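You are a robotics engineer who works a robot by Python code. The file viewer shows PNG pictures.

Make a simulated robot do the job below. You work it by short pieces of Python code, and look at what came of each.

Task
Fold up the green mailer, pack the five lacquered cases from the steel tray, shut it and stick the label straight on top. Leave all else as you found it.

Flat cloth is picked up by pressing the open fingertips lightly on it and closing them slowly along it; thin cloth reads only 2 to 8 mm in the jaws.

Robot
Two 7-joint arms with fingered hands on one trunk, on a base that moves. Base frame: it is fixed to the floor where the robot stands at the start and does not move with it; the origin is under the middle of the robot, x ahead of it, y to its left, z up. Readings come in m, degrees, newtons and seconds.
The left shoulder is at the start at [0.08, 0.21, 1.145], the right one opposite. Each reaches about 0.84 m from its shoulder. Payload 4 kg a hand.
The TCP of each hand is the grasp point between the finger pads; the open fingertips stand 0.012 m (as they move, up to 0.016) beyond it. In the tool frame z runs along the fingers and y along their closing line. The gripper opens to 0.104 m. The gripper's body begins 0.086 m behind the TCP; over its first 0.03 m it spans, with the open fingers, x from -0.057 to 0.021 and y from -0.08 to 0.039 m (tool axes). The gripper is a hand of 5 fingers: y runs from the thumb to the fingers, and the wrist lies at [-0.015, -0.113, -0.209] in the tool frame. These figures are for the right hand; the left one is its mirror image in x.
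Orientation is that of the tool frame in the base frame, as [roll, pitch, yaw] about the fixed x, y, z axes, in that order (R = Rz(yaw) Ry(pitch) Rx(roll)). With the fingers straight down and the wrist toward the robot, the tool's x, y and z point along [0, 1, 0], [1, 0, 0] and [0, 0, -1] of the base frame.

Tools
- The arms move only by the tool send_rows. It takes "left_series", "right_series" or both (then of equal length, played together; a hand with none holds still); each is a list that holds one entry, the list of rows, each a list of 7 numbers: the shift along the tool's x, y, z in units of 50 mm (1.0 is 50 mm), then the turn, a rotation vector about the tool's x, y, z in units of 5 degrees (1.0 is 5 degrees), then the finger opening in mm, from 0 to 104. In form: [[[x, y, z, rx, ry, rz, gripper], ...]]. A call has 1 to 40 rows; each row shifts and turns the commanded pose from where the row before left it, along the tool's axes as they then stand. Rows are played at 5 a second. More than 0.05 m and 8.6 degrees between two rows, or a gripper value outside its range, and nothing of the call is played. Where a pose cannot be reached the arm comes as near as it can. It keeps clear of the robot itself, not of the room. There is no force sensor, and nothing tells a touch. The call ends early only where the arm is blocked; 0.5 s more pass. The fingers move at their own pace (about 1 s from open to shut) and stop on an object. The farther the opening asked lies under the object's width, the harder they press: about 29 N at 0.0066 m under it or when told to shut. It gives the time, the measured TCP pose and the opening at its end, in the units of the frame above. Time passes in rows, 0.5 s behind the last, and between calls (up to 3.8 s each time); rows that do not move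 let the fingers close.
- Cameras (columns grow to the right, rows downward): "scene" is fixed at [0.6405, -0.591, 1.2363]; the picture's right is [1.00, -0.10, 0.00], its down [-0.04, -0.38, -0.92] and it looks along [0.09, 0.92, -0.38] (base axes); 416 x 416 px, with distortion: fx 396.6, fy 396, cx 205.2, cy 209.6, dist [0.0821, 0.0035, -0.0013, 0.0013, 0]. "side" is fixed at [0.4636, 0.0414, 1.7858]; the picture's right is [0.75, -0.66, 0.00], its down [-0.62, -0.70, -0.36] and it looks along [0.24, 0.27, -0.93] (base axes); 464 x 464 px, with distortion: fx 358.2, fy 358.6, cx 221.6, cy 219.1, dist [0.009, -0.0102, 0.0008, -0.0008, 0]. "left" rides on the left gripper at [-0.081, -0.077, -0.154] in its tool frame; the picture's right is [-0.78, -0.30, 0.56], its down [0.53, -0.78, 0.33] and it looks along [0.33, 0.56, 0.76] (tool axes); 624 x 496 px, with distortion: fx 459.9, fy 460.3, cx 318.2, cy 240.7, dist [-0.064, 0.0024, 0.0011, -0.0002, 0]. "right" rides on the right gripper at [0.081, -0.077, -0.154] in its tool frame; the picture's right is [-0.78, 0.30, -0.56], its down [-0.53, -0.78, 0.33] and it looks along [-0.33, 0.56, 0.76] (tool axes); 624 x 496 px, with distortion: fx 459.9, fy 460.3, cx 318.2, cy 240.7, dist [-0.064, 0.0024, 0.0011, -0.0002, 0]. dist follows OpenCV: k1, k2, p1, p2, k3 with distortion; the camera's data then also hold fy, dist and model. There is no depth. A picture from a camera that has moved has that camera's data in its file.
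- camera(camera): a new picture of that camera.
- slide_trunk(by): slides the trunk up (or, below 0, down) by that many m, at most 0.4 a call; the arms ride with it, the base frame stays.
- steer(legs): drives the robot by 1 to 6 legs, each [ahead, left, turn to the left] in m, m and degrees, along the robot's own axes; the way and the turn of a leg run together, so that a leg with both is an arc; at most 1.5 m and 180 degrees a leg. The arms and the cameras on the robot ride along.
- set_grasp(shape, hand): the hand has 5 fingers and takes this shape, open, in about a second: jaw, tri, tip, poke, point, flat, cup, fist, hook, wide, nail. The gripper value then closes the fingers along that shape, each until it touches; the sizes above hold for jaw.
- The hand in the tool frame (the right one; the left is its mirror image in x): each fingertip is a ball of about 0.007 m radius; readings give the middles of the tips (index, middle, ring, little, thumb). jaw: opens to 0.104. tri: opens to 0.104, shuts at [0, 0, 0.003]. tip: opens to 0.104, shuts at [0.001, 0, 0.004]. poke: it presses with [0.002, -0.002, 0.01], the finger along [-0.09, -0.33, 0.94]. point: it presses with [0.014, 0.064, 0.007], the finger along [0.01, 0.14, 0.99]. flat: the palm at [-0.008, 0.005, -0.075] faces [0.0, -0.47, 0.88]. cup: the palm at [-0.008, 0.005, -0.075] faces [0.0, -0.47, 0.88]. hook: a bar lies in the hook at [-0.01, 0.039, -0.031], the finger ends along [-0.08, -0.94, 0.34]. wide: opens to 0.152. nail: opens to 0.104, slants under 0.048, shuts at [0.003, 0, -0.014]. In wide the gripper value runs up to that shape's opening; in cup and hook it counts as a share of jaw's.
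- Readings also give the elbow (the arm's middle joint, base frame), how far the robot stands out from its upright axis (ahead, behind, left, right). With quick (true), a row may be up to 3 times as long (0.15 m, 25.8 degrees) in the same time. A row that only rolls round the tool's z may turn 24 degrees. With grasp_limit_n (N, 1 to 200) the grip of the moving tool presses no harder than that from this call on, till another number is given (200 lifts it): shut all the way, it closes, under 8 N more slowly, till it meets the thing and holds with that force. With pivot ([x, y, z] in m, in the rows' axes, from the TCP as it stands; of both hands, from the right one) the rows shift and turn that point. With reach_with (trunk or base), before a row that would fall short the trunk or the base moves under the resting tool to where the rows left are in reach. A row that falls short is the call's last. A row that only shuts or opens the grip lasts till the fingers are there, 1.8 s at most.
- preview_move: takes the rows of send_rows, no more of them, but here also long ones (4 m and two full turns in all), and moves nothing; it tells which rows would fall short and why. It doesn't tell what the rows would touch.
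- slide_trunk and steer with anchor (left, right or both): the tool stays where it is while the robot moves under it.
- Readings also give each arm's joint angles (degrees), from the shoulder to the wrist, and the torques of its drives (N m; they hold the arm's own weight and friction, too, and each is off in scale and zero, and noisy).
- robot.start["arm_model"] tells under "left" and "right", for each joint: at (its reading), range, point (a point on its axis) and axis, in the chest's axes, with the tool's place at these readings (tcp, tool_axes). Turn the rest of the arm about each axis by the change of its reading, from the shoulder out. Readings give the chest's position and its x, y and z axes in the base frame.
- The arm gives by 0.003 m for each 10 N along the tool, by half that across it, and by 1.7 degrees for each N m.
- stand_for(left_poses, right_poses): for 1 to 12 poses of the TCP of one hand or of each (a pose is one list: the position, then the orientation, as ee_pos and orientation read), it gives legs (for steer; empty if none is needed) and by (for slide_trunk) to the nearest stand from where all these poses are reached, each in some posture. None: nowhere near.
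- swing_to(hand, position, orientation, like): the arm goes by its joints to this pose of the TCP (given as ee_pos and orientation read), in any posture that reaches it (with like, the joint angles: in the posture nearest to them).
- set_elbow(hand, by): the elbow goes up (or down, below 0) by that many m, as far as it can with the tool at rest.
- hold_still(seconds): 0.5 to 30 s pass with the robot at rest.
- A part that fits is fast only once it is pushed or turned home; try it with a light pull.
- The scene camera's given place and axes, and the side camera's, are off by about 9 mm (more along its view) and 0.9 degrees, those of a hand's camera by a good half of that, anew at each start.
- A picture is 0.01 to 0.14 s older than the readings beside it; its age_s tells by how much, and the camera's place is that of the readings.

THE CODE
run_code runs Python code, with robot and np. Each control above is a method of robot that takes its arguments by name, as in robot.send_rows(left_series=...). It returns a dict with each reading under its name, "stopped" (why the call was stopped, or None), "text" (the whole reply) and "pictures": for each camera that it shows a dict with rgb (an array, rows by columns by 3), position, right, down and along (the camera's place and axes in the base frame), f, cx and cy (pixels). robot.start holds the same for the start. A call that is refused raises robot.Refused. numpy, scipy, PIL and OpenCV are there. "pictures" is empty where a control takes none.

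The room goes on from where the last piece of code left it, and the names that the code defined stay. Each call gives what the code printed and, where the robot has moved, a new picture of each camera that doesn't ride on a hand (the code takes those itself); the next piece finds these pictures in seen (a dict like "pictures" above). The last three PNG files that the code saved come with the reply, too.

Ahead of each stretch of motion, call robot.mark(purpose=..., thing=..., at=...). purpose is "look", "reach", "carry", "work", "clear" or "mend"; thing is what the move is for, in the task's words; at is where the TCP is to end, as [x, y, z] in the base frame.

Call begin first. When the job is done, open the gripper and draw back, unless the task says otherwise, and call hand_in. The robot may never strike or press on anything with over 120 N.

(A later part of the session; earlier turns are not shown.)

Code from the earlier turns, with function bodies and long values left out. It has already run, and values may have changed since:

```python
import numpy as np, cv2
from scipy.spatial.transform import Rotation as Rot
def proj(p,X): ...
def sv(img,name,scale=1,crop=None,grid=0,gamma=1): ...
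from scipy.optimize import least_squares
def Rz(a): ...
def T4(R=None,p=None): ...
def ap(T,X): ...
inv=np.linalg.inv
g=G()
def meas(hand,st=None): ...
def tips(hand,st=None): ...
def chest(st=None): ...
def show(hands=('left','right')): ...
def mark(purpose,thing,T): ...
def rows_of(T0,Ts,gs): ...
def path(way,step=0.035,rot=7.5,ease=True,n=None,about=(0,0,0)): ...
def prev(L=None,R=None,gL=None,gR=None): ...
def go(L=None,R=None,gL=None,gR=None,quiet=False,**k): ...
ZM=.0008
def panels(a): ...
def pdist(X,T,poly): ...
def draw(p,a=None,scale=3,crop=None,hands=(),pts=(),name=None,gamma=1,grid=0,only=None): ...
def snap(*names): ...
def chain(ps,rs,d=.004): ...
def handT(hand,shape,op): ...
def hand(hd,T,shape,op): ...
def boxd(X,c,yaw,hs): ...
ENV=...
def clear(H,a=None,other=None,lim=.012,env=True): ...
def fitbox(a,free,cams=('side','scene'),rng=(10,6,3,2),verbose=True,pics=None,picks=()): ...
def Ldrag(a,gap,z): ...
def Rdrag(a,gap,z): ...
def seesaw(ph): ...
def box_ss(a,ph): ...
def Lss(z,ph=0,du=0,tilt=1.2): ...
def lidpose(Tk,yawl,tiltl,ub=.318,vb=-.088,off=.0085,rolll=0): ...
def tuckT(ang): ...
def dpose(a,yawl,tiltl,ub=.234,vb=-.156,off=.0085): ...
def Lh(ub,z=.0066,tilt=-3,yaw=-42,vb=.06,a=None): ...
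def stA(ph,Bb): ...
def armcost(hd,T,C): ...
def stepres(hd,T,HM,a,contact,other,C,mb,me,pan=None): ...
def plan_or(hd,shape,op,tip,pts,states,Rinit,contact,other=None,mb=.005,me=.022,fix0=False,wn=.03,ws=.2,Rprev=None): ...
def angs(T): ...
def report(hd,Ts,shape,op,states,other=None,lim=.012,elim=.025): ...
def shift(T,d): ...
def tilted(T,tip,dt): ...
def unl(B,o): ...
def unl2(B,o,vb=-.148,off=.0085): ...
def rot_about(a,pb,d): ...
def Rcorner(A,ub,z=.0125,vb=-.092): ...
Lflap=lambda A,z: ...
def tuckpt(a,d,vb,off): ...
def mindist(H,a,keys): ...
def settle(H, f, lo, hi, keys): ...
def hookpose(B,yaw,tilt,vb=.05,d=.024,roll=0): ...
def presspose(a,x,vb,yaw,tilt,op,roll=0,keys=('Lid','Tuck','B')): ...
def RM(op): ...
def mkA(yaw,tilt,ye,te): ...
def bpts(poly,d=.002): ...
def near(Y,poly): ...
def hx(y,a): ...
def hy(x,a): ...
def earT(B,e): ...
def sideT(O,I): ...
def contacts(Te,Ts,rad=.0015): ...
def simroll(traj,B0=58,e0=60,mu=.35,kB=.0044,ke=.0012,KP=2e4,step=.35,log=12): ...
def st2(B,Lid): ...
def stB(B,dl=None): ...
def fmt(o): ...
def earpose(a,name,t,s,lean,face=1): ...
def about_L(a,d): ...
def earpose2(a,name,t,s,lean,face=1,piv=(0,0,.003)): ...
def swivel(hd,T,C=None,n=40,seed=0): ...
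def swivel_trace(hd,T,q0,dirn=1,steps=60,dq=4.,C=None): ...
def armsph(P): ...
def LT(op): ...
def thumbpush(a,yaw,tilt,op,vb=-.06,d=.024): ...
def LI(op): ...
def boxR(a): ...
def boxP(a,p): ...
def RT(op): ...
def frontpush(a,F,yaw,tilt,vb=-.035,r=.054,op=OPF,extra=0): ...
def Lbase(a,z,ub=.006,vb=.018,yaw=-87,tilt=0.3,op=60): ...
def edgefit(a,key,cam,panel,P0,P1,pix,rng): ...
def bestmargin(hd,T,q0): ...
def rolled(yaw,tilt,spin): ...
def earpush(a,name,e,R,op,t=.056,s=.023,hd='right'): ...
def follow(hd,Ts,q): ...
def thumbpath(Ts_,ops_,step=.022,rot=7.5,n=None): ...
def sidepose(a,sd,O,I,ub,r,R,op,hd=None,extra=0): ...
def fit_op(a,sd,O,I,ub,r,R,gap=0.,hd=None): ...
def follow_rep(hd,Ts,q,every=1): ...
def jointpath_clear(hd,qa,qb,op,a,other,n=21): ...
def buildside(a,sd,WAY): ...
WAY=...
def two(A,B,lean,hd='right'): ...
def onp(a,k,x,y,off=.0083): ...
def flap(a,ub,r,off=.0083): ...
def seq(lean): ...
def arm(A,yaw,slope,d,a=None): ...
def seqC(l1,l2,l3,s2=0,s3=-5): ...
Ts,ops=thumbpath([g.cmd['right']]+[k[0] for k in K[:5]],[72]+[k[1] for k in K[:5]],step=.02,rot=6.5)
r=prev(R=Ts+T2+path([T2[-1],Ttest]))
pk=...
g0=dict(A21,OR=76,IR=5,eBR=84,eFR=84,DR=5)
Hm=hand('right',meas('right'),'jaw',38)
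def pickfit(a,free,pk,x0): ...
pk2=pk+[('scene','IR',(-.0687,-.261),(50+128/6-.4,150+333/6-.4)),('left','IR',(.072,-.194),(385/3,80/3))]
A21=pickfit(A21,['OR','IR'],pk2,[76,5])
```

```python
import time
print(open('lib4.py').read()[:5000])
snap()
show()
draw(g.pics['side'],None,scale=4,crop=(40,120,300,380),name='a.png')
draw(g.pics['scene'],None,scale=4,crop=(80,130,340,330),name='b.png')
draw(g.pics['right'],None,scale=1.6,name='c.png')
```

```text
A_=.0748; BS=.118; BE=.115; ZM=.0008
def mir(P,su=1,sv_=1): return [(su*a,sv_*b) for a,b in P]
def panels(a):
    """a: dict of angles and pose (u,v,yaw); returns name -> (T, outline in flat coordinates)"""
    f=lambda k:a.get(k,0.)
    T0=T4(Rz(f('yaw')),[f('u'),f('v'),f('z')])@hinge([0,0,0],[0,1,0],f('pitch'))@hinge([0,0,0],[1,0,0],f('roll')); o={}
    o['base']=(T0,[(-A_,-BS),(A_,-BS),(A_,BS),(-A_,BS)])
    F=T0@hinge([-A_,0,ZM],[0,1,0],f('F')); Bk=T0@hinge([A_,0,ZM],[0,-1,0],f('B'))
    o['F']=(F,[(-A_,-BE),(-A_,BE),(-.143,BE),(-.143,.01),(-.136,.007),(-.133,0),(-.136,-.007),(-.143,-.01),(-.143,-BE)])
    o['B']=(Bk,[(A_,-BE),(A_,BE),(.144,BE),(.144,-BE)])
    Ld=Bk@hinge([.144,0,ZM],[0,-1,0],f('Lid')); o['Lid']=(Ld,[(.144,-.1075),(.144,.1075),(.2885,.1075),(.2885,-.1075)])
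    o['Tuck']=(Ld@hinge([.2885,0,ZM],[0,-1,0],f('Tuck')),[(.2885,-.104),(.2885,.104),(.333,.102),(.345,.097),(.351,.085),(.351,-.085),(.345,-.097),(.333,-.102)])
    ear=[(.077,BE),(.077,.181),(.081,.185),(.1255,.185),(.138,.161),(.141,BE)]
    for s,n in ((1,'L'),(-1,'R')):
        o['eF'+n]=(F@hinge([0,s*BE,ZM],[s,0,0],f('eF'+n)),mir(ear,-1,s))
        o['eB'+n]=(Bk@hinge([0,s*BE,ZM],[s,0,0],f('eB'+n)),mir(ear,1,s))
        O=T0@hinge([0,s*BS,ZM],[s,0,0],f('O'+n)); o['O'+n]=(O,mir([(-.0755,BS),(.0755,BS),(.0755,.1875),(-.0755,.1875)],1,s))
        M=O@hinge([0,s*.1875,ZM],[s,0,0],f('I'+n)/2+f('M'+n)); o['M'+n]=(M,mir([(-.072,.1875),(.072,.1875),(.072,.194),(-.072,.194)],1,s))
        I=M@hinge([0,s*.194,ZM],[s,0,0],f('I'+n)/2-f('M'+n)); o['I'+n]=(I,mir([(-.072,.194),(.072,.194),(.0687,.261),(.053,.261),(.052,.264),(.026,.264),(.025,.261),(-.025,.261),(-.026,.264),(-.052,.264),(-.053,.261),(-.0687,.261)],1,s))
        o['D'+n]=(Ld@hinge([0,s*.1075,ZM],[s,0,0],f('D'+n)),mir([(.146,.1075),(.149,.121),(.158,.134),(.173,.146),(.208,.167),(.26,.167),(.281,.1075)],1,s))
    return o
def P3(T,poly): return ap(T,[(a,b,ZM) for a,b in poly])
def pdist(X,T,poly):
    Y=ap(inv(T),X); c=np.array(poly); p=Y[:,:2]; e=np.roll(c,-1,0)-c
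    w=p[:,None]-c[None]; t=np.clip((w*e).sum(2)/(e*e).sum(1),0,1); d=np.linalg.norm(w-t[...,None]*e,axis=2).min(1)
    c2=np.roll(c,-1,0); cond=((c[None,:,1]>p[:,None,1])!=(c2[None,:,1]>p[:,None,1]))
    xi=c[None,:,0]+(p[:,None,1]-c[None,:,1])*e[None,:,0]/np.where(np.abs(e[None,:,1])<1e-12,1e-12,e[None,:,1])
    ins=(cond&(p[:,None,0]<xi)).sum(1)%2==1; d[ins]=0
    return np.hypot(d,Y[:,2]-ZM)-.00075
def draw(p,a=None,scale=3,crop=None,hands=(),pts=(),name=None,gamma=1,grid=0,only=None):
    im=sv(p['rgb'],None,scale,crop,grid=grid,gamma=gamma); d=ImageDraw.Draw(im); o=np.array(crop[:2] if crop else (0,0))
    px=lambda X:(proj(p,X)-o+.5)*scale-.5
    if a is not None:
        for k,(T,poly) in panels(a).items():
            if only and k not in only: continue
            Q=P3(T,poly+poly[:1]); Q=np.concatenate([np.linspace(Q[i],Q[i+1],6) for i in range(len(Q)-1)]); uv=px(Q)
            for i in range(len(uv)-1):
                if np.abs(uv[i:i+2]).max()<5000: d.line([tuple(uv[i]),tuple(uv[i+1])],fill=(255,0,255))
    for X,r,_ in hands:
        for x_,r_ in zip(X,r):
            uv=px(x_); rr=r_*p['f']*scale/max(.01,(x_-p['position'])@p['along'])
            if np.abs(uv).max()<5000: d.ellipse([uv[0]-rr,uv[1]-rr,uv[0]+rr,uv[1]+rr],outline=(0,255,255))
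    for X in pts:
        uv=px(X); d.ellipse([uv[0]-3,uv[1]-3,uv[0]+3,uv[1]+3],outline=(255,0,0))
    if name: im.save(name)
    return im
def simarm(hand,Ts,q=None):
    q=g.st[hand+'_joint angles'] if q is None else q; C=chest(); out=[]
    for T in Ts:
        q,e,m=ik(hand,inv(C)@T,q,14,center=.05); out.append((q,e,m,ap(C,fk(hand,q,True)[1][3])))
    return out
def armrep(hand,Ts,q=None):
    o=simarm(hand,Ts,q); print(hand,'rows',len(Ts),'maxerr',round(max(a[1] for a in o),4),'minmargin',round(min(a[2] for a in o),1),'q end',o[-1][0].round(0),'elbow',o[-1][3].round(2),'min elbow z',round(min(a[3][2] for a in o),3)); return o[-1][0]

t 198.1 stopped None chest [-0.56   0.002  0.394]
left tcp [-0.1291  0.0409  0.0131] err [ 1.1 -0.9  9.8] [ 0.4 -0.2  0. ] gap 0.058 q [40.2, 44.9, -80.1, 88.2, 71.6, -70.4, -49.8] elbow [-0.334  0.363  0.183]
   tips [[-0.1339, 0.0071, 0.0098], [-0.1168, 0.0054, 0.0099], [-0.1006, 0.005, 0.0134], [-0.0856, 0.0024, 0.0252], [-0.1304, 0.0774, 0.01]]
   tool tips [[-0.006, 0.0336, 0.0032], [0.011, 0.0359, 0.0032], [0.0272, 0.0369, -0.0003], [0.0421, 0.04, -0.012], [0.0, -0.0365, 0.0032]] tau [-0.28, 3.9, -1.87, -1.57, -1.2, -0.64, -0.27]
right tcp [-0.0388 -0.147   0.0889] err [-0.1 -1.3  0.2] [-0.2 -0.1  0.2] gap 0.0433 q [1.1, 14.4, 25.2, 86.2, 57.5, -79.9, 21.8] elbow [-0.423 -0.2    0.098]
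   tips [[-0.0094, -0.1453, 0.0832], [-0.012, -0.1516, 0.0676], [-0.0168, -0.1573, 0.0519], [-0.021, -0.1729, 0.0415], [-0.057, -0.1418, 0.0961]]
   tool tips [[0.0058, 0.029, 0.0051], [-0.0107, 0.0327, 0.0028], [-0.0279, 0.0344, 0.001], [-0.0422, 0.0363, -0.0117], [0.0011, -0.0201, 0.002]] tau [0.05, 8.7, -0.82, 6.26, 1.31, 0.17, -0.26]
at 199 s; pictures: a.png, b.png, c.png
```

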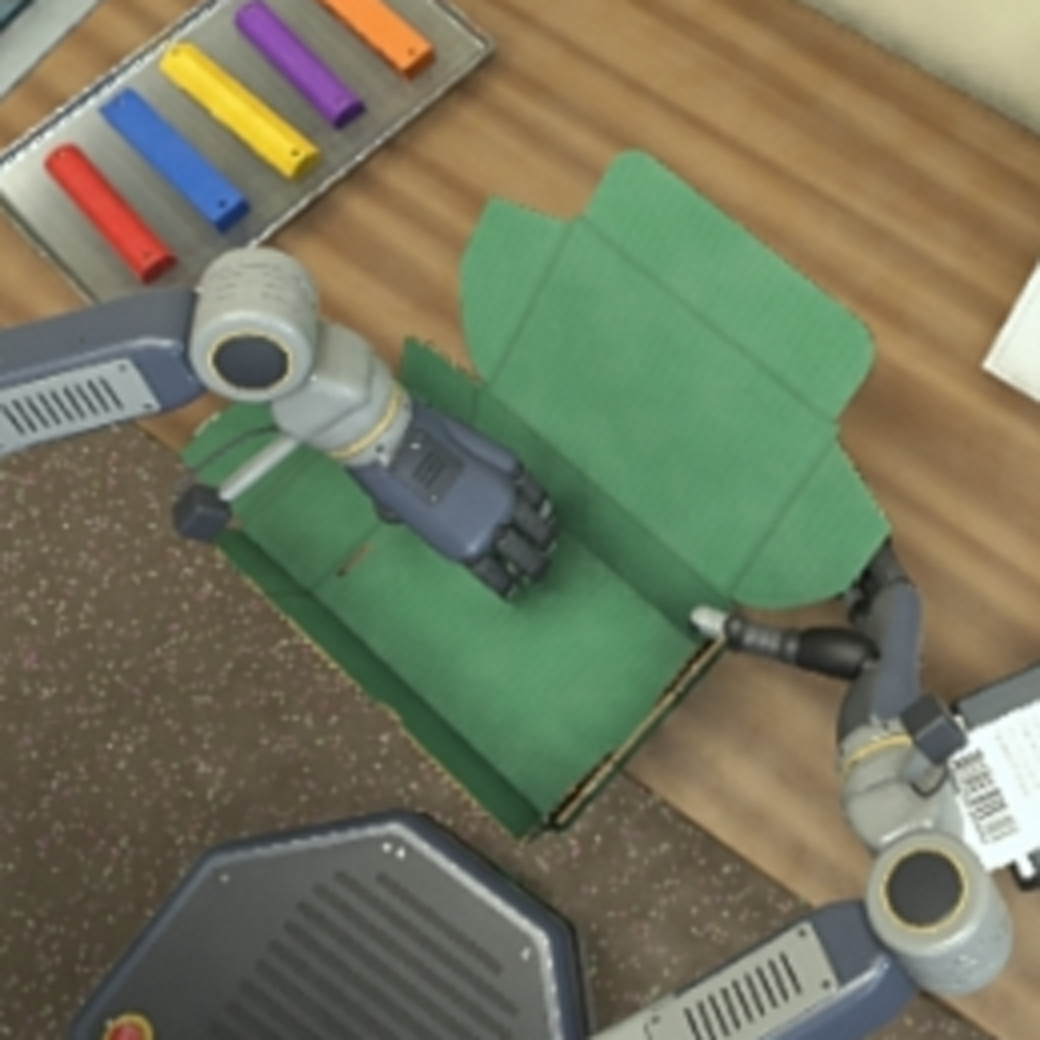

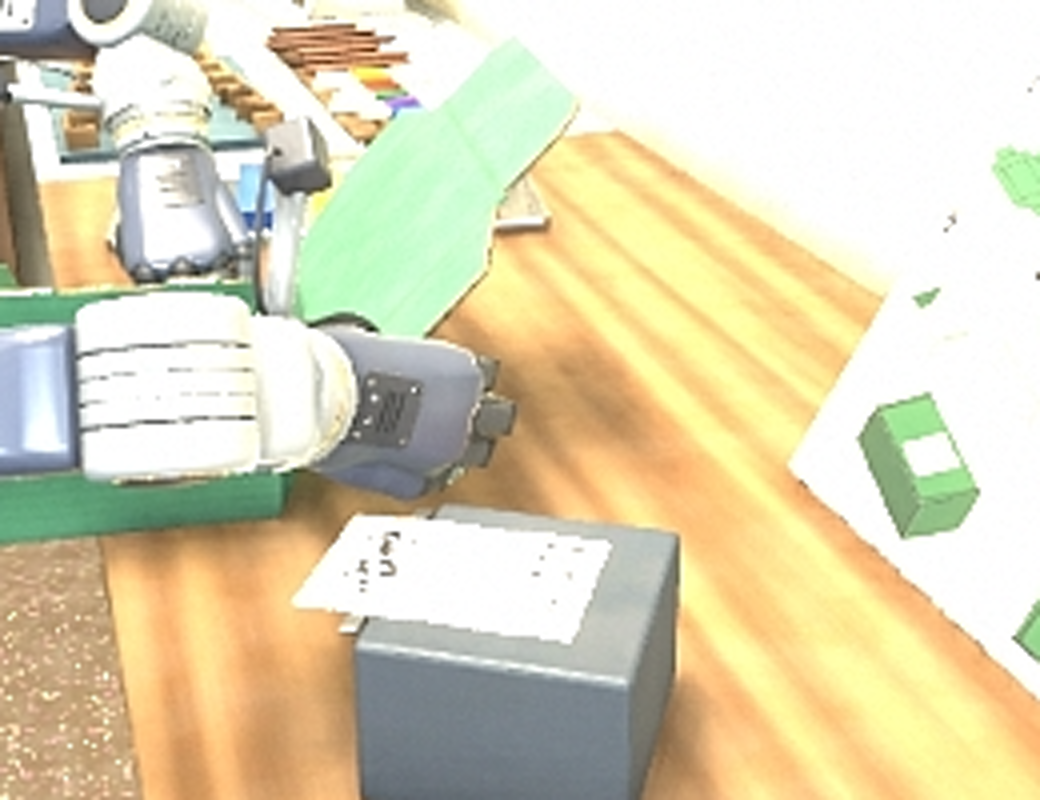

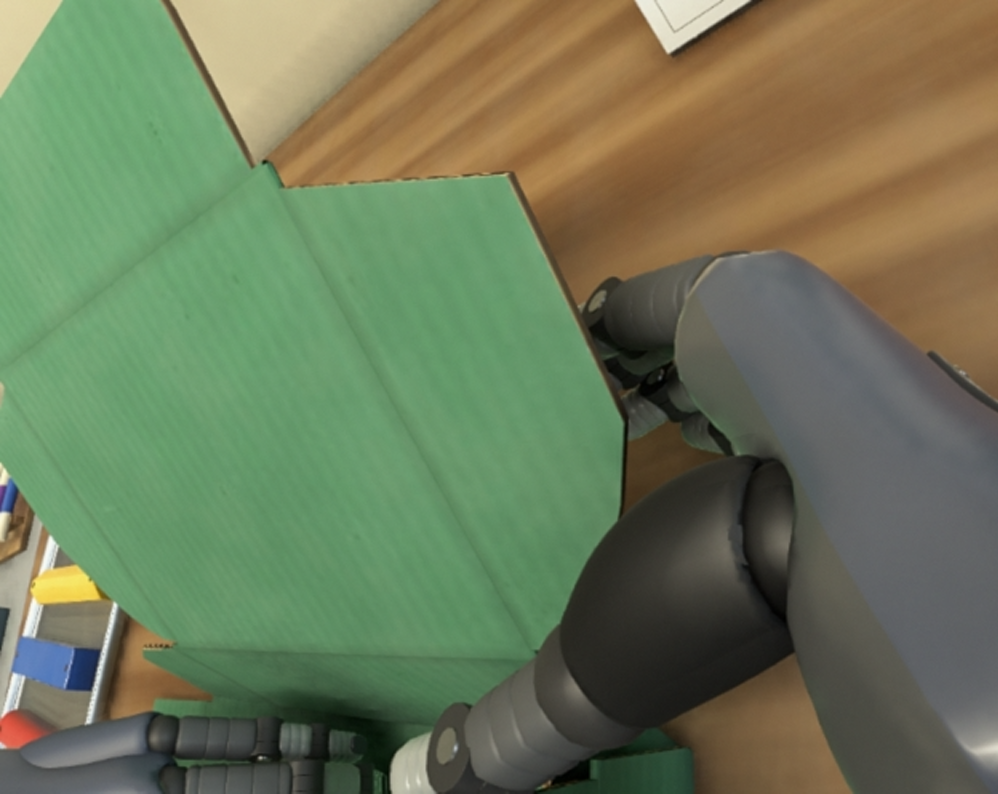

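```python
draw(g.pics['left'],A21,scale=1.6,name='a.png')
draw(g.pics['left'],None,scale=1.6,name='b.png',gamma=.7)
draw(g.pics['side'],None,scale=10,crop=(150,250,250,340),name='c.png',gamma=.8)
print(WAY)
```

```text
[(0, 0, -0.0595, 0.048, array([[ 0.09419428,  0.11481545,  0.98891094],
       [ 0.50562269, -0.86119667,  0.05182663],
       [ 0.8575973 ,  0.49513403, -0.1391731 ]]), 72), (12, 8, -0.0595, 0.049, array([[ 0.14783213,  0.09736838,  0.98420783],
       [ 0.37999734, -0.92434884,  0.03436929],
       [ 0.91309785,  0.36891548, -0.17364818]]), 72), (30, 12, -0.045, 0.05, array([[ 0.25630024,  0.03602065,  0.96592583],
       [ 0.1391731 , -0.99026807,  0.        ],
       [ 0.9565255 ,  0.13443089, -0.25881905]]), 72), (60, 12, -0.025, 0.05, array([[ 4.69471563e-01,  4.62099066e-02,  8.81737544e-01],
       [ 1.04243628e-16, -9.98629535e-01,  5.23359562e-02],
       [ 8.82947593e-01, -2.45702432e-02, -4.68828168e-01]]), 72), (90, 12, -0.008, 0.05, array([[ 6.15661475e-01,  6.86796625e-02,  7.85012135e-01],
       [ 1.36704309e-16, -9.96194698e-01,  8.71557427e-02],
       [ 7.88010754e-01, -5.36584332e-02, -6.13318698e-01]]), 72)]
at 199 s; pictures: a.png, b.png, c.png
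```

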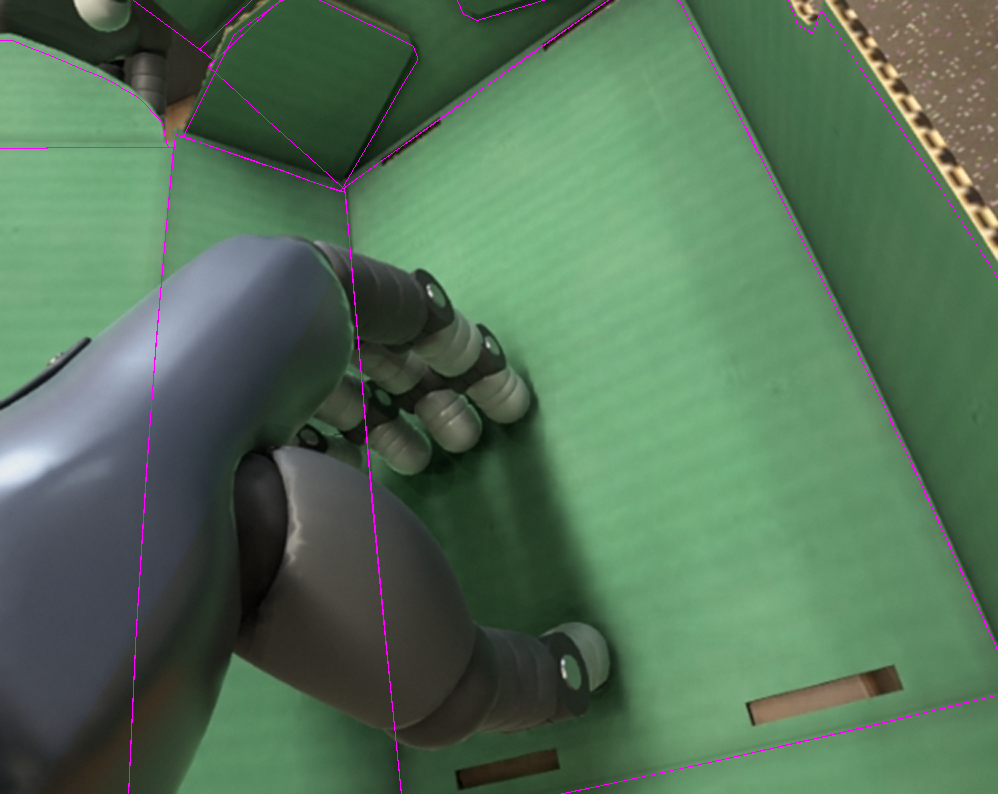

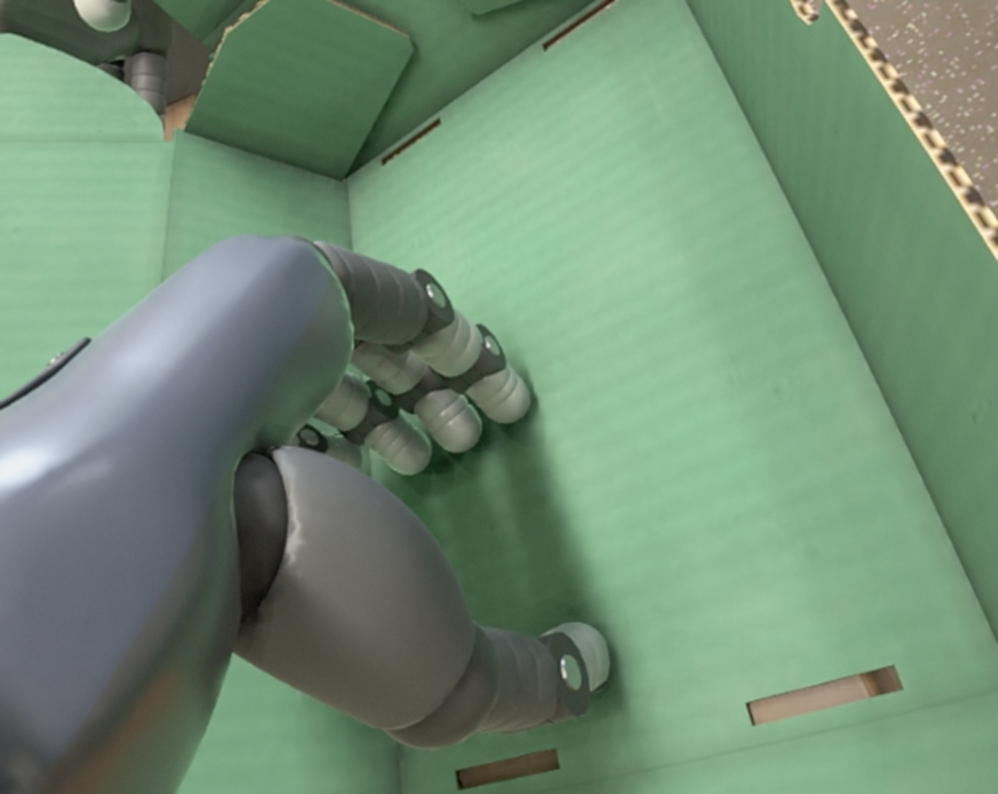

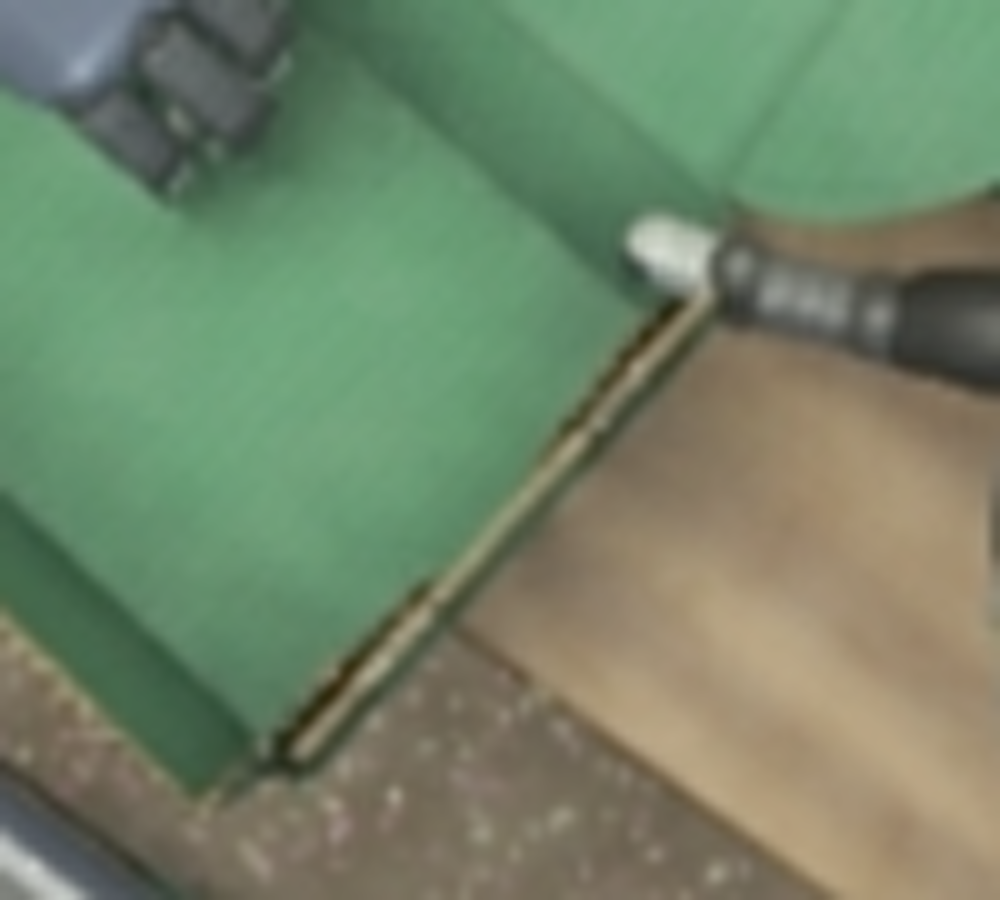

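```python
HRn=hand('right',meas('right'),'jaw',25)
print(clear(HRn,A21,lim=.03,env=False))
draw(g.pics['right'],A21,scale=4,crop=(200,330,480,496),name='a.png',gamma=.6)
draw(g.pics['side'],A21,scale=10,crop=(170,240,270,340),name='b.png',gamma=.8,only=['OR','IR','MR','B','F'])
draw(g.pics['scene'],A21,scale=5,crop=(30,160,230,300),name='c.png',gamma=1.5,only=['OR','IR','MR','B','F'])
for i,l in enumerate(g.log[-14:]):
    if 'right_ee_pos' in l: print(l['time'],meas('right',l)[:3,3].round(3),l['right_finger_gap'],tips('right',l)[[0,4]].round(3).tolist())
```

```text
{'B': ('t3', 22.7), 'Lid': ('t3', 5.9), 'eBR': ('t3', 25.7), 'IR': ('t2', 20.6), 'DR': ('t3', 3.5)}
150.2 [-0.119 -0.098  0.046] 0.019 [[-0.113, -0.115, 0.049], [-0.115, -0.08, 0.044]]
154.9 [-0.269 -0.048  0.019] 0.0436 [[-0.267, -0.039, 0.048], [-0.269, -0.05, -0.012]]
158.0 [-0.175 -0.04   0.077] 0.0436 [[-0.169, -0.027, 0.103], [-0.18, -0.047, 0.05]]
158.7 [-0.178 -0.043  0.074] 0.0442 [[-0.172, -0.029, 0.1], [-0.182, -0.049, 0.046]]
169.7 [-0.177 -0.043  0.073] 0.0455 [[-0.171, -0.029, 0.099], [-0.184, -0.05, 0.043]]
172.3 [-0.223 -0.181  0.065] 0.0808 [[-0.199, -0.169, 0.101], [-0.244, -0.186, 0.023]]
174.9 [-0.142 -0.089  0.069] 0.0776 [[-0.114, -0.069, 0.098], [-0.171, -0.102, 0.036]]
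178.5 [-0.143 -0.088  0.069] 0.0772 [[-0.114, -0.068, 0.098], [-0.172, -0.101, 0.035]]
180.6 [-0.169 -0.211  0.104] 0.0762 [[-0.134, -0.199, 0.128], [-0.203, -0.215, 0.075]]
184.2 [-0.17  -0.212  0.104] 0.0761 [[-0.135, -0.199, 0.128], [-0.204, -0.217, 0.075]]
188.1 [-0.222 -0.26   0.092] 0.0761 [[-0.191, -0.272, 0.12], [-0.249, -0.241, 0.061]]
190.4 [-0.199 -0.292  0.009] 0.074 [[-0.191, -0.325, 0.035], [-0.2, -0.255, -0.012]]
193.9 [-0.149 -0.172  0.127] 0.072 [[-0.14, -0.214, 0.128], [-0.149, -0.129, 0.127]]
198.1 [-0.039 -0.147  0.089] 0.0433 [[-0.009, -0.145, 0.083], [-0.057, -0.142, 0.096]]
at 199 s; pictures: a.png, b.png, c.png
```

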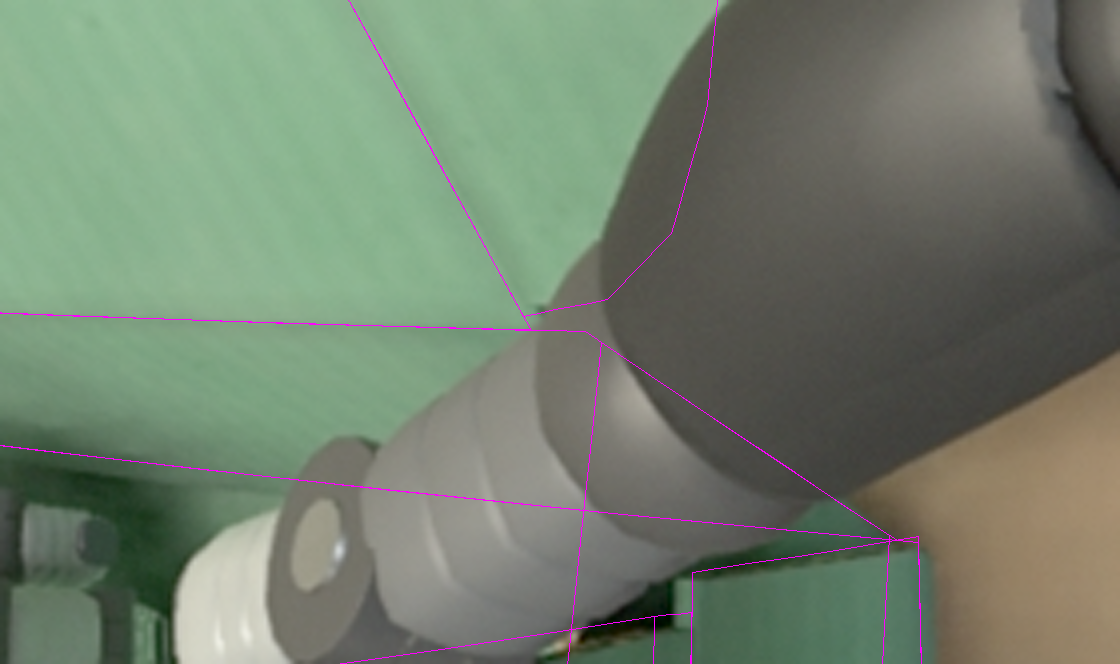

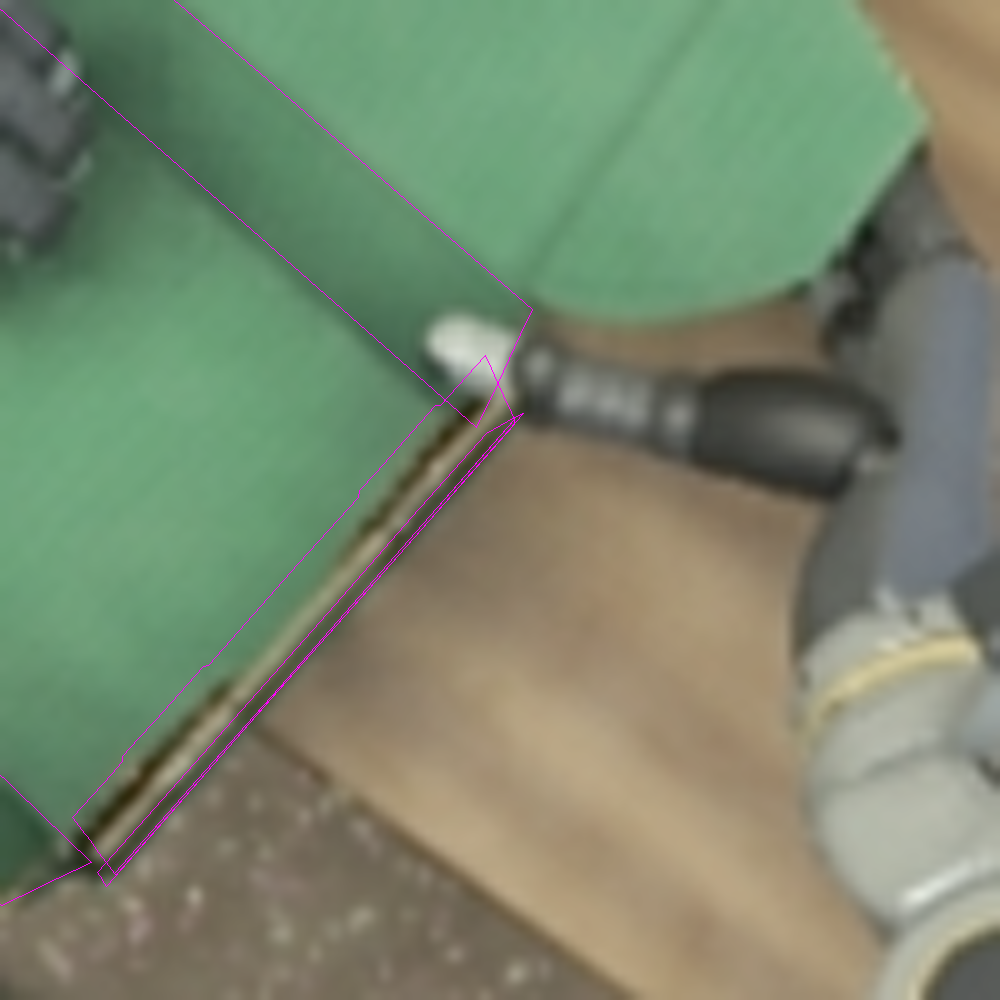

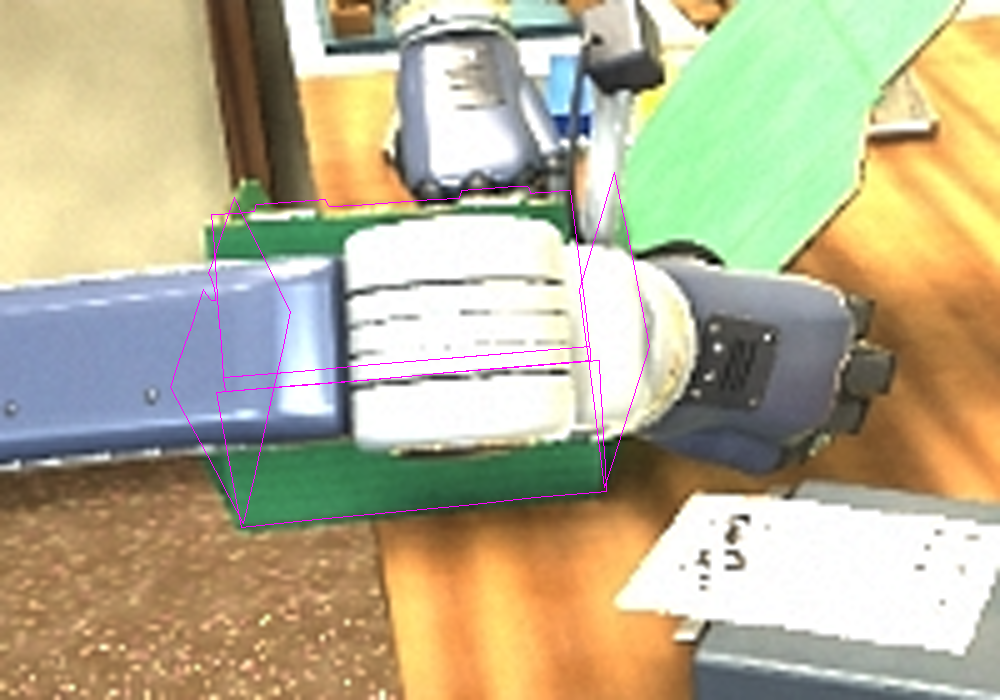

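```python
a=dict(A21,OR=78,IR=11,DR=0)
def twoB(a,A,B,lean,op,fix='B',hd='right'):
    """box-frame thumb point A and index point B; the u of the one not fixed is set so that the span fits op"""
    A,B=np.array(A,float),np.array(B,float); d=np.hypot(op/1e3+.015,.006); du=np.sqrt(max(d*d-(A[1]-B[1])**2-(A[2]-B[2])**2,0))
    if fix=='B': A[0]=B[0]-du
    else: B[0]=A[0]+du
    return two(boxP(a,A),boxP(a,B),lean,hd)[0]
HLn=hand('left',meas('left'),'jaw',58)
ENV['label']=([-.0546,-.3508,.074],-32.7,[.058,.038,.001])
s0=dict(a); s1=dict(a,B=91,OR=91,eBR=89,eFR=89)
for op in (30,40,50):
  for lean in (55,65,72):
    T0=twoB(a,[0,-.143,.052],[.108,-.112,.052],lean,op); T1=twoB(a,[0,-.1248,.052],[.0825,-.108,.054],lean,op)
    print(op,lean); report('right',[T0,T1],'jaw',op,[s0,s1],HLn,lim=.004,elim=.03)
    q=follow('right',path([meas('right'),T0,T1]),g.st['right_joint angles']); print('   ',q[0].round(0),q[1:])
```

```text
30 55
0 (23, -9, 54) {'DR': ('palm', -1.5), 'disp': ('palm', 10.6), 'label': ('wrist', 13.2)}
1 (5, -5, 55) {'B': ('i3', 0.9), 'eBR': ('t3', 0.7), 'OR': ('t3', -0.8), 'label': ('palm', 24.8)}
    [ 15.  10.   9.  90.  58. -87.  -8.] (np.float64(0.0), 15)
30 65
0 (18, -14, 64) {'disp': ('palm', -9.6), 'label': ('wrist', -9.1)}
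1 (2, -8, 65) {'B': ('i3', 0.9), 'eBR': ('t3', 0.7), 'OR': ('t3', -0.8), 'label': ('wrist', 17.3)}
    [ 16.  11.  11.  82.  66. -90.  -9.] (np.float64(0.0), 14)
30 72
0 (13, -20, 71) {'table': ('l3', 4.0), 'disp': ('wrist', -25.8), 'label': ('wrist', -24.9)}
1 (-2, -13, 71) {'B': ('i3', 0.9), 'eBR': ('t3', 0.7), 'OR': ('t3', -0.8), 'table': ('l3', 5.8), 'disp': ('wrist', 27.2), 'label': ('wrist', 2.1)}
    [ 17.  12.  12.  77.  70. -91.  -9.] (np.float64(0.0), 13)
40 55
0 (16, -7, 55) {'DR': ('palm', -4.0), 'disp': ('palm', 10.3), 'label': ('wrist', 10.5)}
1 (3, -4, 55) {'B': ('i3', 0.9), 'eBR': ('t3', 0.6), 'OR': ('t3', -0.7)}
    [ 10.   7.  14.  93.  58. -85.  -7.] (np.float64(0.0), 18)
40 65
0 (13, -12, 64) {'disp': ('wrist', -2.8), 'label': ('wrist', -11.7)}
1 (0, -7, 65) {'B': ('i3', 0.9), 'eBR': ('t3', 0.6), 'OR': ('t3', -0.7), 'label': ('palm', 28.0)}
    [ 12.   8.  16.  86.  66. -87.  -8.] (np.float64(0.0), 17)
40 72
0 (8, -17, 71) {'table': ('l3', 4.0), 'disp': ('wrist', -20.3), 'label': ('wrist', -28.2)}
1 (-3, -11, 72) {'B': ('i3', 0.9), 'eBR': ('t3', 0.6), 'OR': ('t3', -0.8), 'table': ('l3', 5.9), 'label': ('wrist', 16.1)}
    [ 12.   9.  17.  80.  71. -88.  -9.] (np.float64(0.0), 16)
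50 55
0 (12, -6, 55) {'DR': ('i1', -0.8), 'disp': ('palm', 16.3), 'label': ('palm', 7.1)}
1 (1, -3, 55) {'B': ('i3', 0.9), 'eBR': ('t3', 0.5), 'OR': ('t3', -0.7)}
    [  8.   4.  16.  96.  58. -83.  -6.] (np.float64(0.0), 20)
50 65
0 (9, -10, 65) {'disp': ('wrist', 8.3), 'label': ('palm', -12.4)}
1 (-1, -6, 65) {'B': ('i3', 0.9), 'eBR': ('t3', 0.5), 'OR': ('t3', -0.7)}
    [  8.   5.  19.  88.  66. -85.  -8.] (np.float64(0.0), 18)
50 72
0 (5, -15, 71) {'table': ('l3', 3.9), 'disp': ('wrist', -11.4), 'label': ('wrist', -27.9)}
1 (-4, -9, 72) {'B': ('i3', 0.9), 'eBR': ('t3', 0.5), 'OR': ('t3', -0.7), 'table': ('l3', 5.9), 'label': ('wrist', 27.7)}
    [  9.   6.  20.  83.  72. -86.  -9.] (np.float64(0.0), 17)
at 199 s; pictures: none, as the robot has not moved
```

```python
src='''
def wres(hd,T,w,HM,pan,other,C):
    X=ap(T,HM[0]); R,N=HM[1],HM[2]; r=[]; mb=w.get('mb',.004); big=(N=='wrist')|(N=='cam'); Tb=T4(Rz(w['a']['yaw']),[w['a']['u'],w['a']['v'],0])
    for tp,bp,wt in w.get('tg',()): r+=list((ap(inv(Tb),ap(T,tp))-np.array(bp))*np.array(wt)*1000)
    for k,(Tp,poly) in pan.items():
        if k in w.get('skip',()): continue
        d=pdist(X,Tp,poly)-R; m=np.full(len(d),w.get('m',{}).get(k,mb)); m[big]=mb+.008
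        for parts,pk in w.get('may',()):
            if k in pk: m[np.isin(N,parts)]=-.0004
        for parts,pk,dep in w.get('touch',()):
            if k==pk:
                s=np.isin(N,parts); m[s]=-dep-.0002; r.append((d[s].min()+dep)*2000)
        r.append(np.maximum(m-d,0).max()*800)
    ac,(el,wr)=armcost(hd,T,C); fx,fr_=chain([el,wr],[.055,.048]); X2=np.vstack([X,fx]); R2=np.r_[R,fr_]
    for k,e in ENV.items():
        m=np.full(len(X2),w.get('me',.025))
        if k=='table': m[:len(X)][~big]=w.get('mt',.004)
        r.append(np.maximum(m-(boxd(X2,*e)-R2),0).max()*500)
    if other is not None:
        d=np.linalg.norm(X[::2,None]-other[0][None,::2],axis=2)-R[::2,None]-other[1][None,::2]; r.append(max(0,w.get('mo',.018)-d.min())*500)
    r+=list(np.degrees(Rot.from_matrix(T[:3,:3]@w['T'][:3,:3].T).as_rotvec())*w.get('wR',.05))+list((T[:3,3]-w['T'][:3,3])*1000*w.get('wp',.02))
    return r+ac
def wopt(hd,w,other=None,shape='jaw',nfev=40):
    C=chest(); HM=handT(hd,shape,w['op']); pan=panels(w['a']); T0=w['T']
    mk=lambda x:T4(Rot.from_rotvec(np.radians(x[3:])).as_matrix()@T0[:3,:3],T0[:3,3]+x[:3]*1e-3)
    s=least_squares(lambda x:np.array(wres(hd,mk(x),w,HM,pan,w.get('other',other),C)),np.zeros(6)+.013,max_nfev=nfev,x_scale=5.)
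    return mk(s.x)
def inbox(a,X): return ap(inv(T4(Rz(a['yaw']),[a['u'],a['v'],0])),X)
def RI(op): return np.array([.006,.007+op/2000,.004])
def wrep(hd,Ts,ws,other=None,shape='jaw',lim=.006,elim=.03):
    for i,(T,w) in enumerate(zip(Ts,ws)):
        op=w['op']; H=hand(hd,T,shape,op); c=clear(H,w['a'],w.get('other',other),lim=lim,env=False); c.update({k:v for k,v in clear(H,lim=elim).items() if k!='table' or v[1]<6 or v[0] in('wrist','cam')})
        print(i,angs(T),'th',(inbox(w['a'],ap(T,RT(op)))*1e3).round().astype(int),'ix',(inbox(w['a'],ap(T,RI(op) if hd=='right' else LI(op)))*1e3).round().astype(int),c)
def sweep(hd,Ts,ops,states,other=None,shape='jaw',sub=3):
    """worst clearances along a row list"""
    ops=ops if np.ndim(ops) else [ops]*len(Ts); states=states if isinstance(states,list) else [states]*len(Ts); out={}
    for i in range(len(Ts)):
        for T in ([Ts[0]] if i==0 else path([Ts[i-1],Ts[i]],n=sub,ease=False)):
            H=hand(hd,T,shape,ops[i]); c=clear(H,states[i],other,lim=.008,env=False); c.update(clear(H,lim=.03))
            for k,v in c.items():
                if k not in out or v[-1]<out[k][-2]: out[k]=(*v,i)
    print(out); return out
'''
open('lib10.py','w').write(src); exec(src)
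OPR=40
TH=['t3','t2']; FI=['i3','m3','r3','i2','m2']
sA=dict(a); sB=dict(a,OR=90.5,eBR=89,eFR=89,B=70); sC=dict(sB,B=91,OR=91.2)
def W_(st,A,B,lean,fix='B',op=OPR,**k): 
    T=twoB(st,A,B,lean,op,fix); d=dict(a=st,op=op,T=T); d.update(k); return d
ws=[W_(sA,[.075,-.150,.075],[0,-.140,.062],62,'A',tg=[(RT(OPR),[.075,-.150,.07],[.2,.3,.1])],mb=.006),
    W_(sA,[.055,-.143,.056],[0,-.128,.048],57,'A',tg=[(RT(OPR),[.055,-.143,.054],[.3,.3,.2])]),
    W_(sB,[.052,-.125,.052],[0,-.110,.046],57,'A',tg=[(RT(OPR),[.052,-.125,.052],[.2,0,.2]),(RI(OPR),[0,-.109,0],[0,.7,0])],touch=[(TH,'OR',0)],may=[(TH,['eBR'])],m={'B':.003,'eBR':.002}),
    W_(sC,[0,-.125,.052],[.0825,-.107,.052],57,'B',tg=[(RT(OPR),[.03,-.125,.052],[0,0,.2]),(RI(OPR),[0,-.106,.05],[0,.7,.2])],touch=[(TH,'OR',0),(FI,'B',0)],may=[(TH+FI,['eBR','OR'])])]
t0=time.time(); Ts=[wopt('right',w,HLn) for w in ws]; print(time.time()-t0)
wrep('right',Ts,ws,HLn)
print(clear(hand('right',meas('right'),'jaw',43),lim=.05))
```

```text
3.8712170124053955
0 (-19, -9, 37) th [  74 -150   73] ix [ 129 -150   68] {'DR': ('i1', 6.0), 'disp': ('l1', 24.7), 'label': ('palm', 27.9)}
1 (-14, -19, 34) th [  55 -143   54] ix [ 108 -134   42] {'OR': ('t3', 4.9), 'DR': ('i1', 3.9), 'disp': ('palm', 25.0), 'label': ('palm', 24.6)}
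2 (-13, -22, 49) th [  49 -126   52] ix [ 101 -111   42] {'B': ('i3', 3.2), 'eBR': ('t3', 1.6), 'OR': ('t3', -0.2), 'DR': ('palm', 2.8), 'label': ('palm', 22.1)}
3 (-1, -11, 56) th [  30 -125   52] ix [  82 -106   50] {'B': ('i3', 0.0), 'eBR': ('m3', 0.8), 'OR': ('m3', -0.3), 'label': ('palm', 26.6)}
{'table': ('l3', 36.2), 'disp': ('palm', 23.5), 'label': ('palm', 16.7)}
at 199 s; pictures: none, as the robot has not moved
```

```python
sD=dict(sC,B=86); sE=dict(sD,F=71); sF=dict(sD,F=91)
K_=dict(me=.015,wR=.12)
ws=[W_(sA,[.078,-.150,.075],[0,-.146,.066],55,'A',tg=[(RT(OPR),[.078,-.150,.072],[.2,.3,.1])],mb=.006,**K_),
    W_(sA,[.055,-.143,.056],[0,-.130,.046],50,'A',tg=[(RT(OPR),[.055,-.143,.054],[.3,.3,.2])],**K_),
    W_(sB,[.052,-.125,.052],[0,-.110,.044],52,'A',tg=[(RT(OPR),[.052,-.125,.052],[.2,0,.2]),(RI(OPR),[0,-.109,0],[0,.7,0])],touch=[(TH,'OR',0)],may=[(TH,['eBR'])],m={'B':.003,'eBR':.002},**K_),
    W_(sC,[0,-.125,.052],[.0825,-.107,.05],55,'B',tg=[(RT(OPR),[.03,-.125,.052],[0,0,.2]),(RI(OPR),[0,-.106,.05],[0,.7,.2])],touch=[(TH,'OR',.0005),(FI,'B',0)],may=[(TH+FI,['eBR','OR'])],**K_)]
Ts=[wopt('right',w,HLn) for w in ws]
wrep('right',Ts,ws,HLn)
P1=path([g.cmd['right'],Ts[0]],step=.02)
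sweep('right',[g.cmd['right']]+P1,36,sA,HLn)
P2=path([Ts[0],Ts[1],Ts[2]],step=.015); P3_=path([Ts[2],Ts[3]],step=.008)
sweep('right',P2,40,[sA]*len(P2),HLn)
print(len(P1),len(P2),len(P3_))
follow_rep('right',P1+P2+P3_,g.st['right_joint angles'],3)
r=prev(R=P1+P2+P3_,gR=91)
WA=Ts
```

```text
0 (-22, -15, 47) th [  77 -150   77] ix [ 132 -148   71] {'disp': ('l1', 14.7), 'label': ('palm', 15.0)}
1 (-11, -19, 44) th [  55 -143   54] ix [ 108 -129   45] {'OR': ('t3', 4.7), 'disp': ('palm', 18.7), 'label': ('palm', 14.9)}
2 (-11, -21, 53) th [  52 -126   52] ix [ 104 -109   44] {'B': ('i3', 5.0), 'eBR': ('t3', 1.9), 'OR': ('t3', -0.0), 'DR': ('palm', 3.9), 'label': ('palm', 16.7)}
3 (-1, -11, 54) th [  30 -125   52] ix [  82 -106   50] {'B': ('i3', 0.0), 'eBR': ('t3', 0.7), 'OR': ('t3', -0.5), 'label': ('palm', 28.7)}
{'disp': ('palm', 11.3, 4), 'label': ('palm', 14.7, 5), 'IR': ('t3', 7.1, 5), 'MR': ('t3', 7.8, 5)}
{'disp': ('l1', 13.3, 1), 'label': ('palm', 8.8, 1), 'table': ('l3', 6.6, 5), 'OR': ('t3', -8.3, 5), 'MR': ('t3', 0.8, 5), 'DR': ('palm', 4.0, 5), 'B': ('i3', 5.7, 5), 'eBR': ('t3', -1.5, 5), 'IR': ('t2', 4.7, 5)}
6 6 5
0 [  1.  14.  24.  87.  56. -80.  22.] 0.0 35 [-0.43 -0.2   0.1 ]
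3 [  4.  13.  20.  95.  44. -83.  16.] 0.0 32 [-0.43 -0.21  0.1 ]
6 [  6.  13.  17.  98.  40. -85.  11.] 0.0 30 [-0.43 -0.21  0.1 ]
9 [ 10.  16.  13.  90.  44. -92.   3.] 0.0 23 [-0.42 -0.22  0.1 ]
12 [ 11.  15.  12.  87.  51. -90.   1.] 0.0 25 [-0.43 -0.22  0.1 ]
15 [ 12.  10.  11.  91.  55. -89.  -3.] 0.0 26 [-0.45 -0.21  0.1 ]
preview: every row is in reach
right fingertips at the last pose, as now bent (base frame): [[0.616, 0.212, 0.868], [0.617, 0.202, 0.855], [0.621, 0.19, 0.843], [0.629, 0.169, 0.841], [0.51, 0.164, 0.879]]
at 199 s; pictures: scene, side
```

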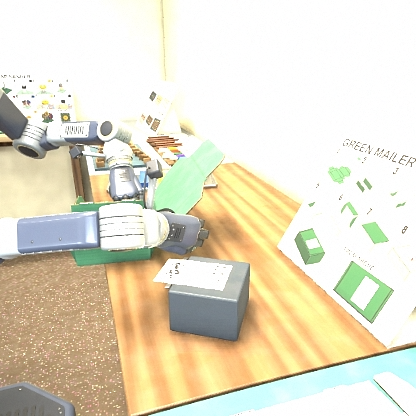

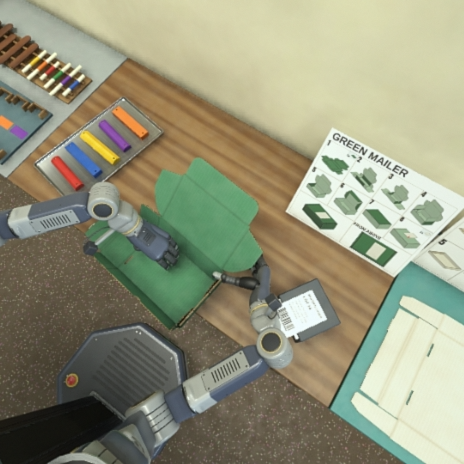

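```python
def polish(hd,Ts,ws_,other=None,shape='jaw',**k):
    ws_=ws_ if isinstance(ws_,list) else [ws_]*len(Ts); out=[]
    for T,w in zip(Ts,ws_):
        d=dict(w); d.update(T=T,wR=.25,wp=.2,tg=()); d.update(k); out.append(wopt(hd,d,other,shape,nfev=15))
    return out
P1=path([g.cmd['right'],WA[0]],step=.02)
P1=polish('right',P1,dict(a=sA,op=36,mb=.003,me=.015,m={'IR':.006,'MR':.006,'OR':.006}),HLn)
sweep('right',[g.cmd['right']]+P1,36,sA,HLn)
print(np.round(rows_of(g.cmd['right'],P1,[91]*len(P1)),2))
mark('mend','green mailer: free the right hand from the lid',P1[-1])
r=go(R=P1+[P1[-1]]*2,gR=[91]*len(P1)+[40,40])
snap()
draw(g.pics['right'],sA,scale=1.6,name='a.png',gamma=.7)
draw(g.pics['side'],sA,scale=6,crop=(130,200,300,350),name='b.png',gamma=.8,only=['OR','IR','MR','B','F'])
```

```text
{'disp': ('palm', 14.0, 4), 'label': ('palm', 15.1, 6), 'IR': ('t3', 6.2, 5), 'MR': ('t3', 7.2, 5)}
[[-6.00e-02 -3.00e-02 -6.00e-02 -1.10e-01 -4.90e-01 -1.40e-01  9.10e+01]
 [-1.20e-01 -6.00e-02 -1.10e-01 -2.20e-01 -9.70e-01 -2.80e-01  9.10e+01]
 [-1.40e-01 -1.00e-01 -1.00e-01 -4.70e-01 -1.27e+00 -2.70e-01  9.10e+01]
 [-1.70e-01 -7.00e-02 -1.20e-01 -2.80e-01 -1.27e+00 -3.90e-01  9.10e+01]
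 [-1.40e-01 -5.00e-02 -7.00e-02 -1.00e-01 -8.40e-01 -3.20e-01  9.10e+01]
 [-8.00e-02 -3.00e-02 -3.00e-02 -7.00e-02 -4.40e-01 -1.50e-01  9.10e+01]]
t 201.7 stopped None chest [-0.562  0.003  0.394]
right tcp [-0.0673 -0.1787  0.0741] err [-0.8  0.3  0.3] [-0.  -0.1  0.1] gap 0.0399 q [3.1, 13.0, 21.1, 98.5, 39.4, -84.7, 12.3] elbow [-0.432 -0.203  0.098]
   tips [[-0.0395, -0.177, 0.072], [-0.0443, -0.1878, 0.0591], [-0.0475, -0.2017, 0.0492], [-0.0504, -0.2209, 0.0464], [-0.0926, -0.1722, 0.0765]]
   tool tips [[0.0066, 0.0269, 0.0034], [-0.0109, 0.0265, 0.0038], [-0.0278, 0.0277, 0.0], [-0.0428, 0.029, -0.0126], [-0.0005, -0.0261, 0.0026]] tau [0.6, 8.9, -0.59, 5.69, 0.9, 0.7, -0.25]
at 202 s; pictures: scene, side, a.png, b.png
```

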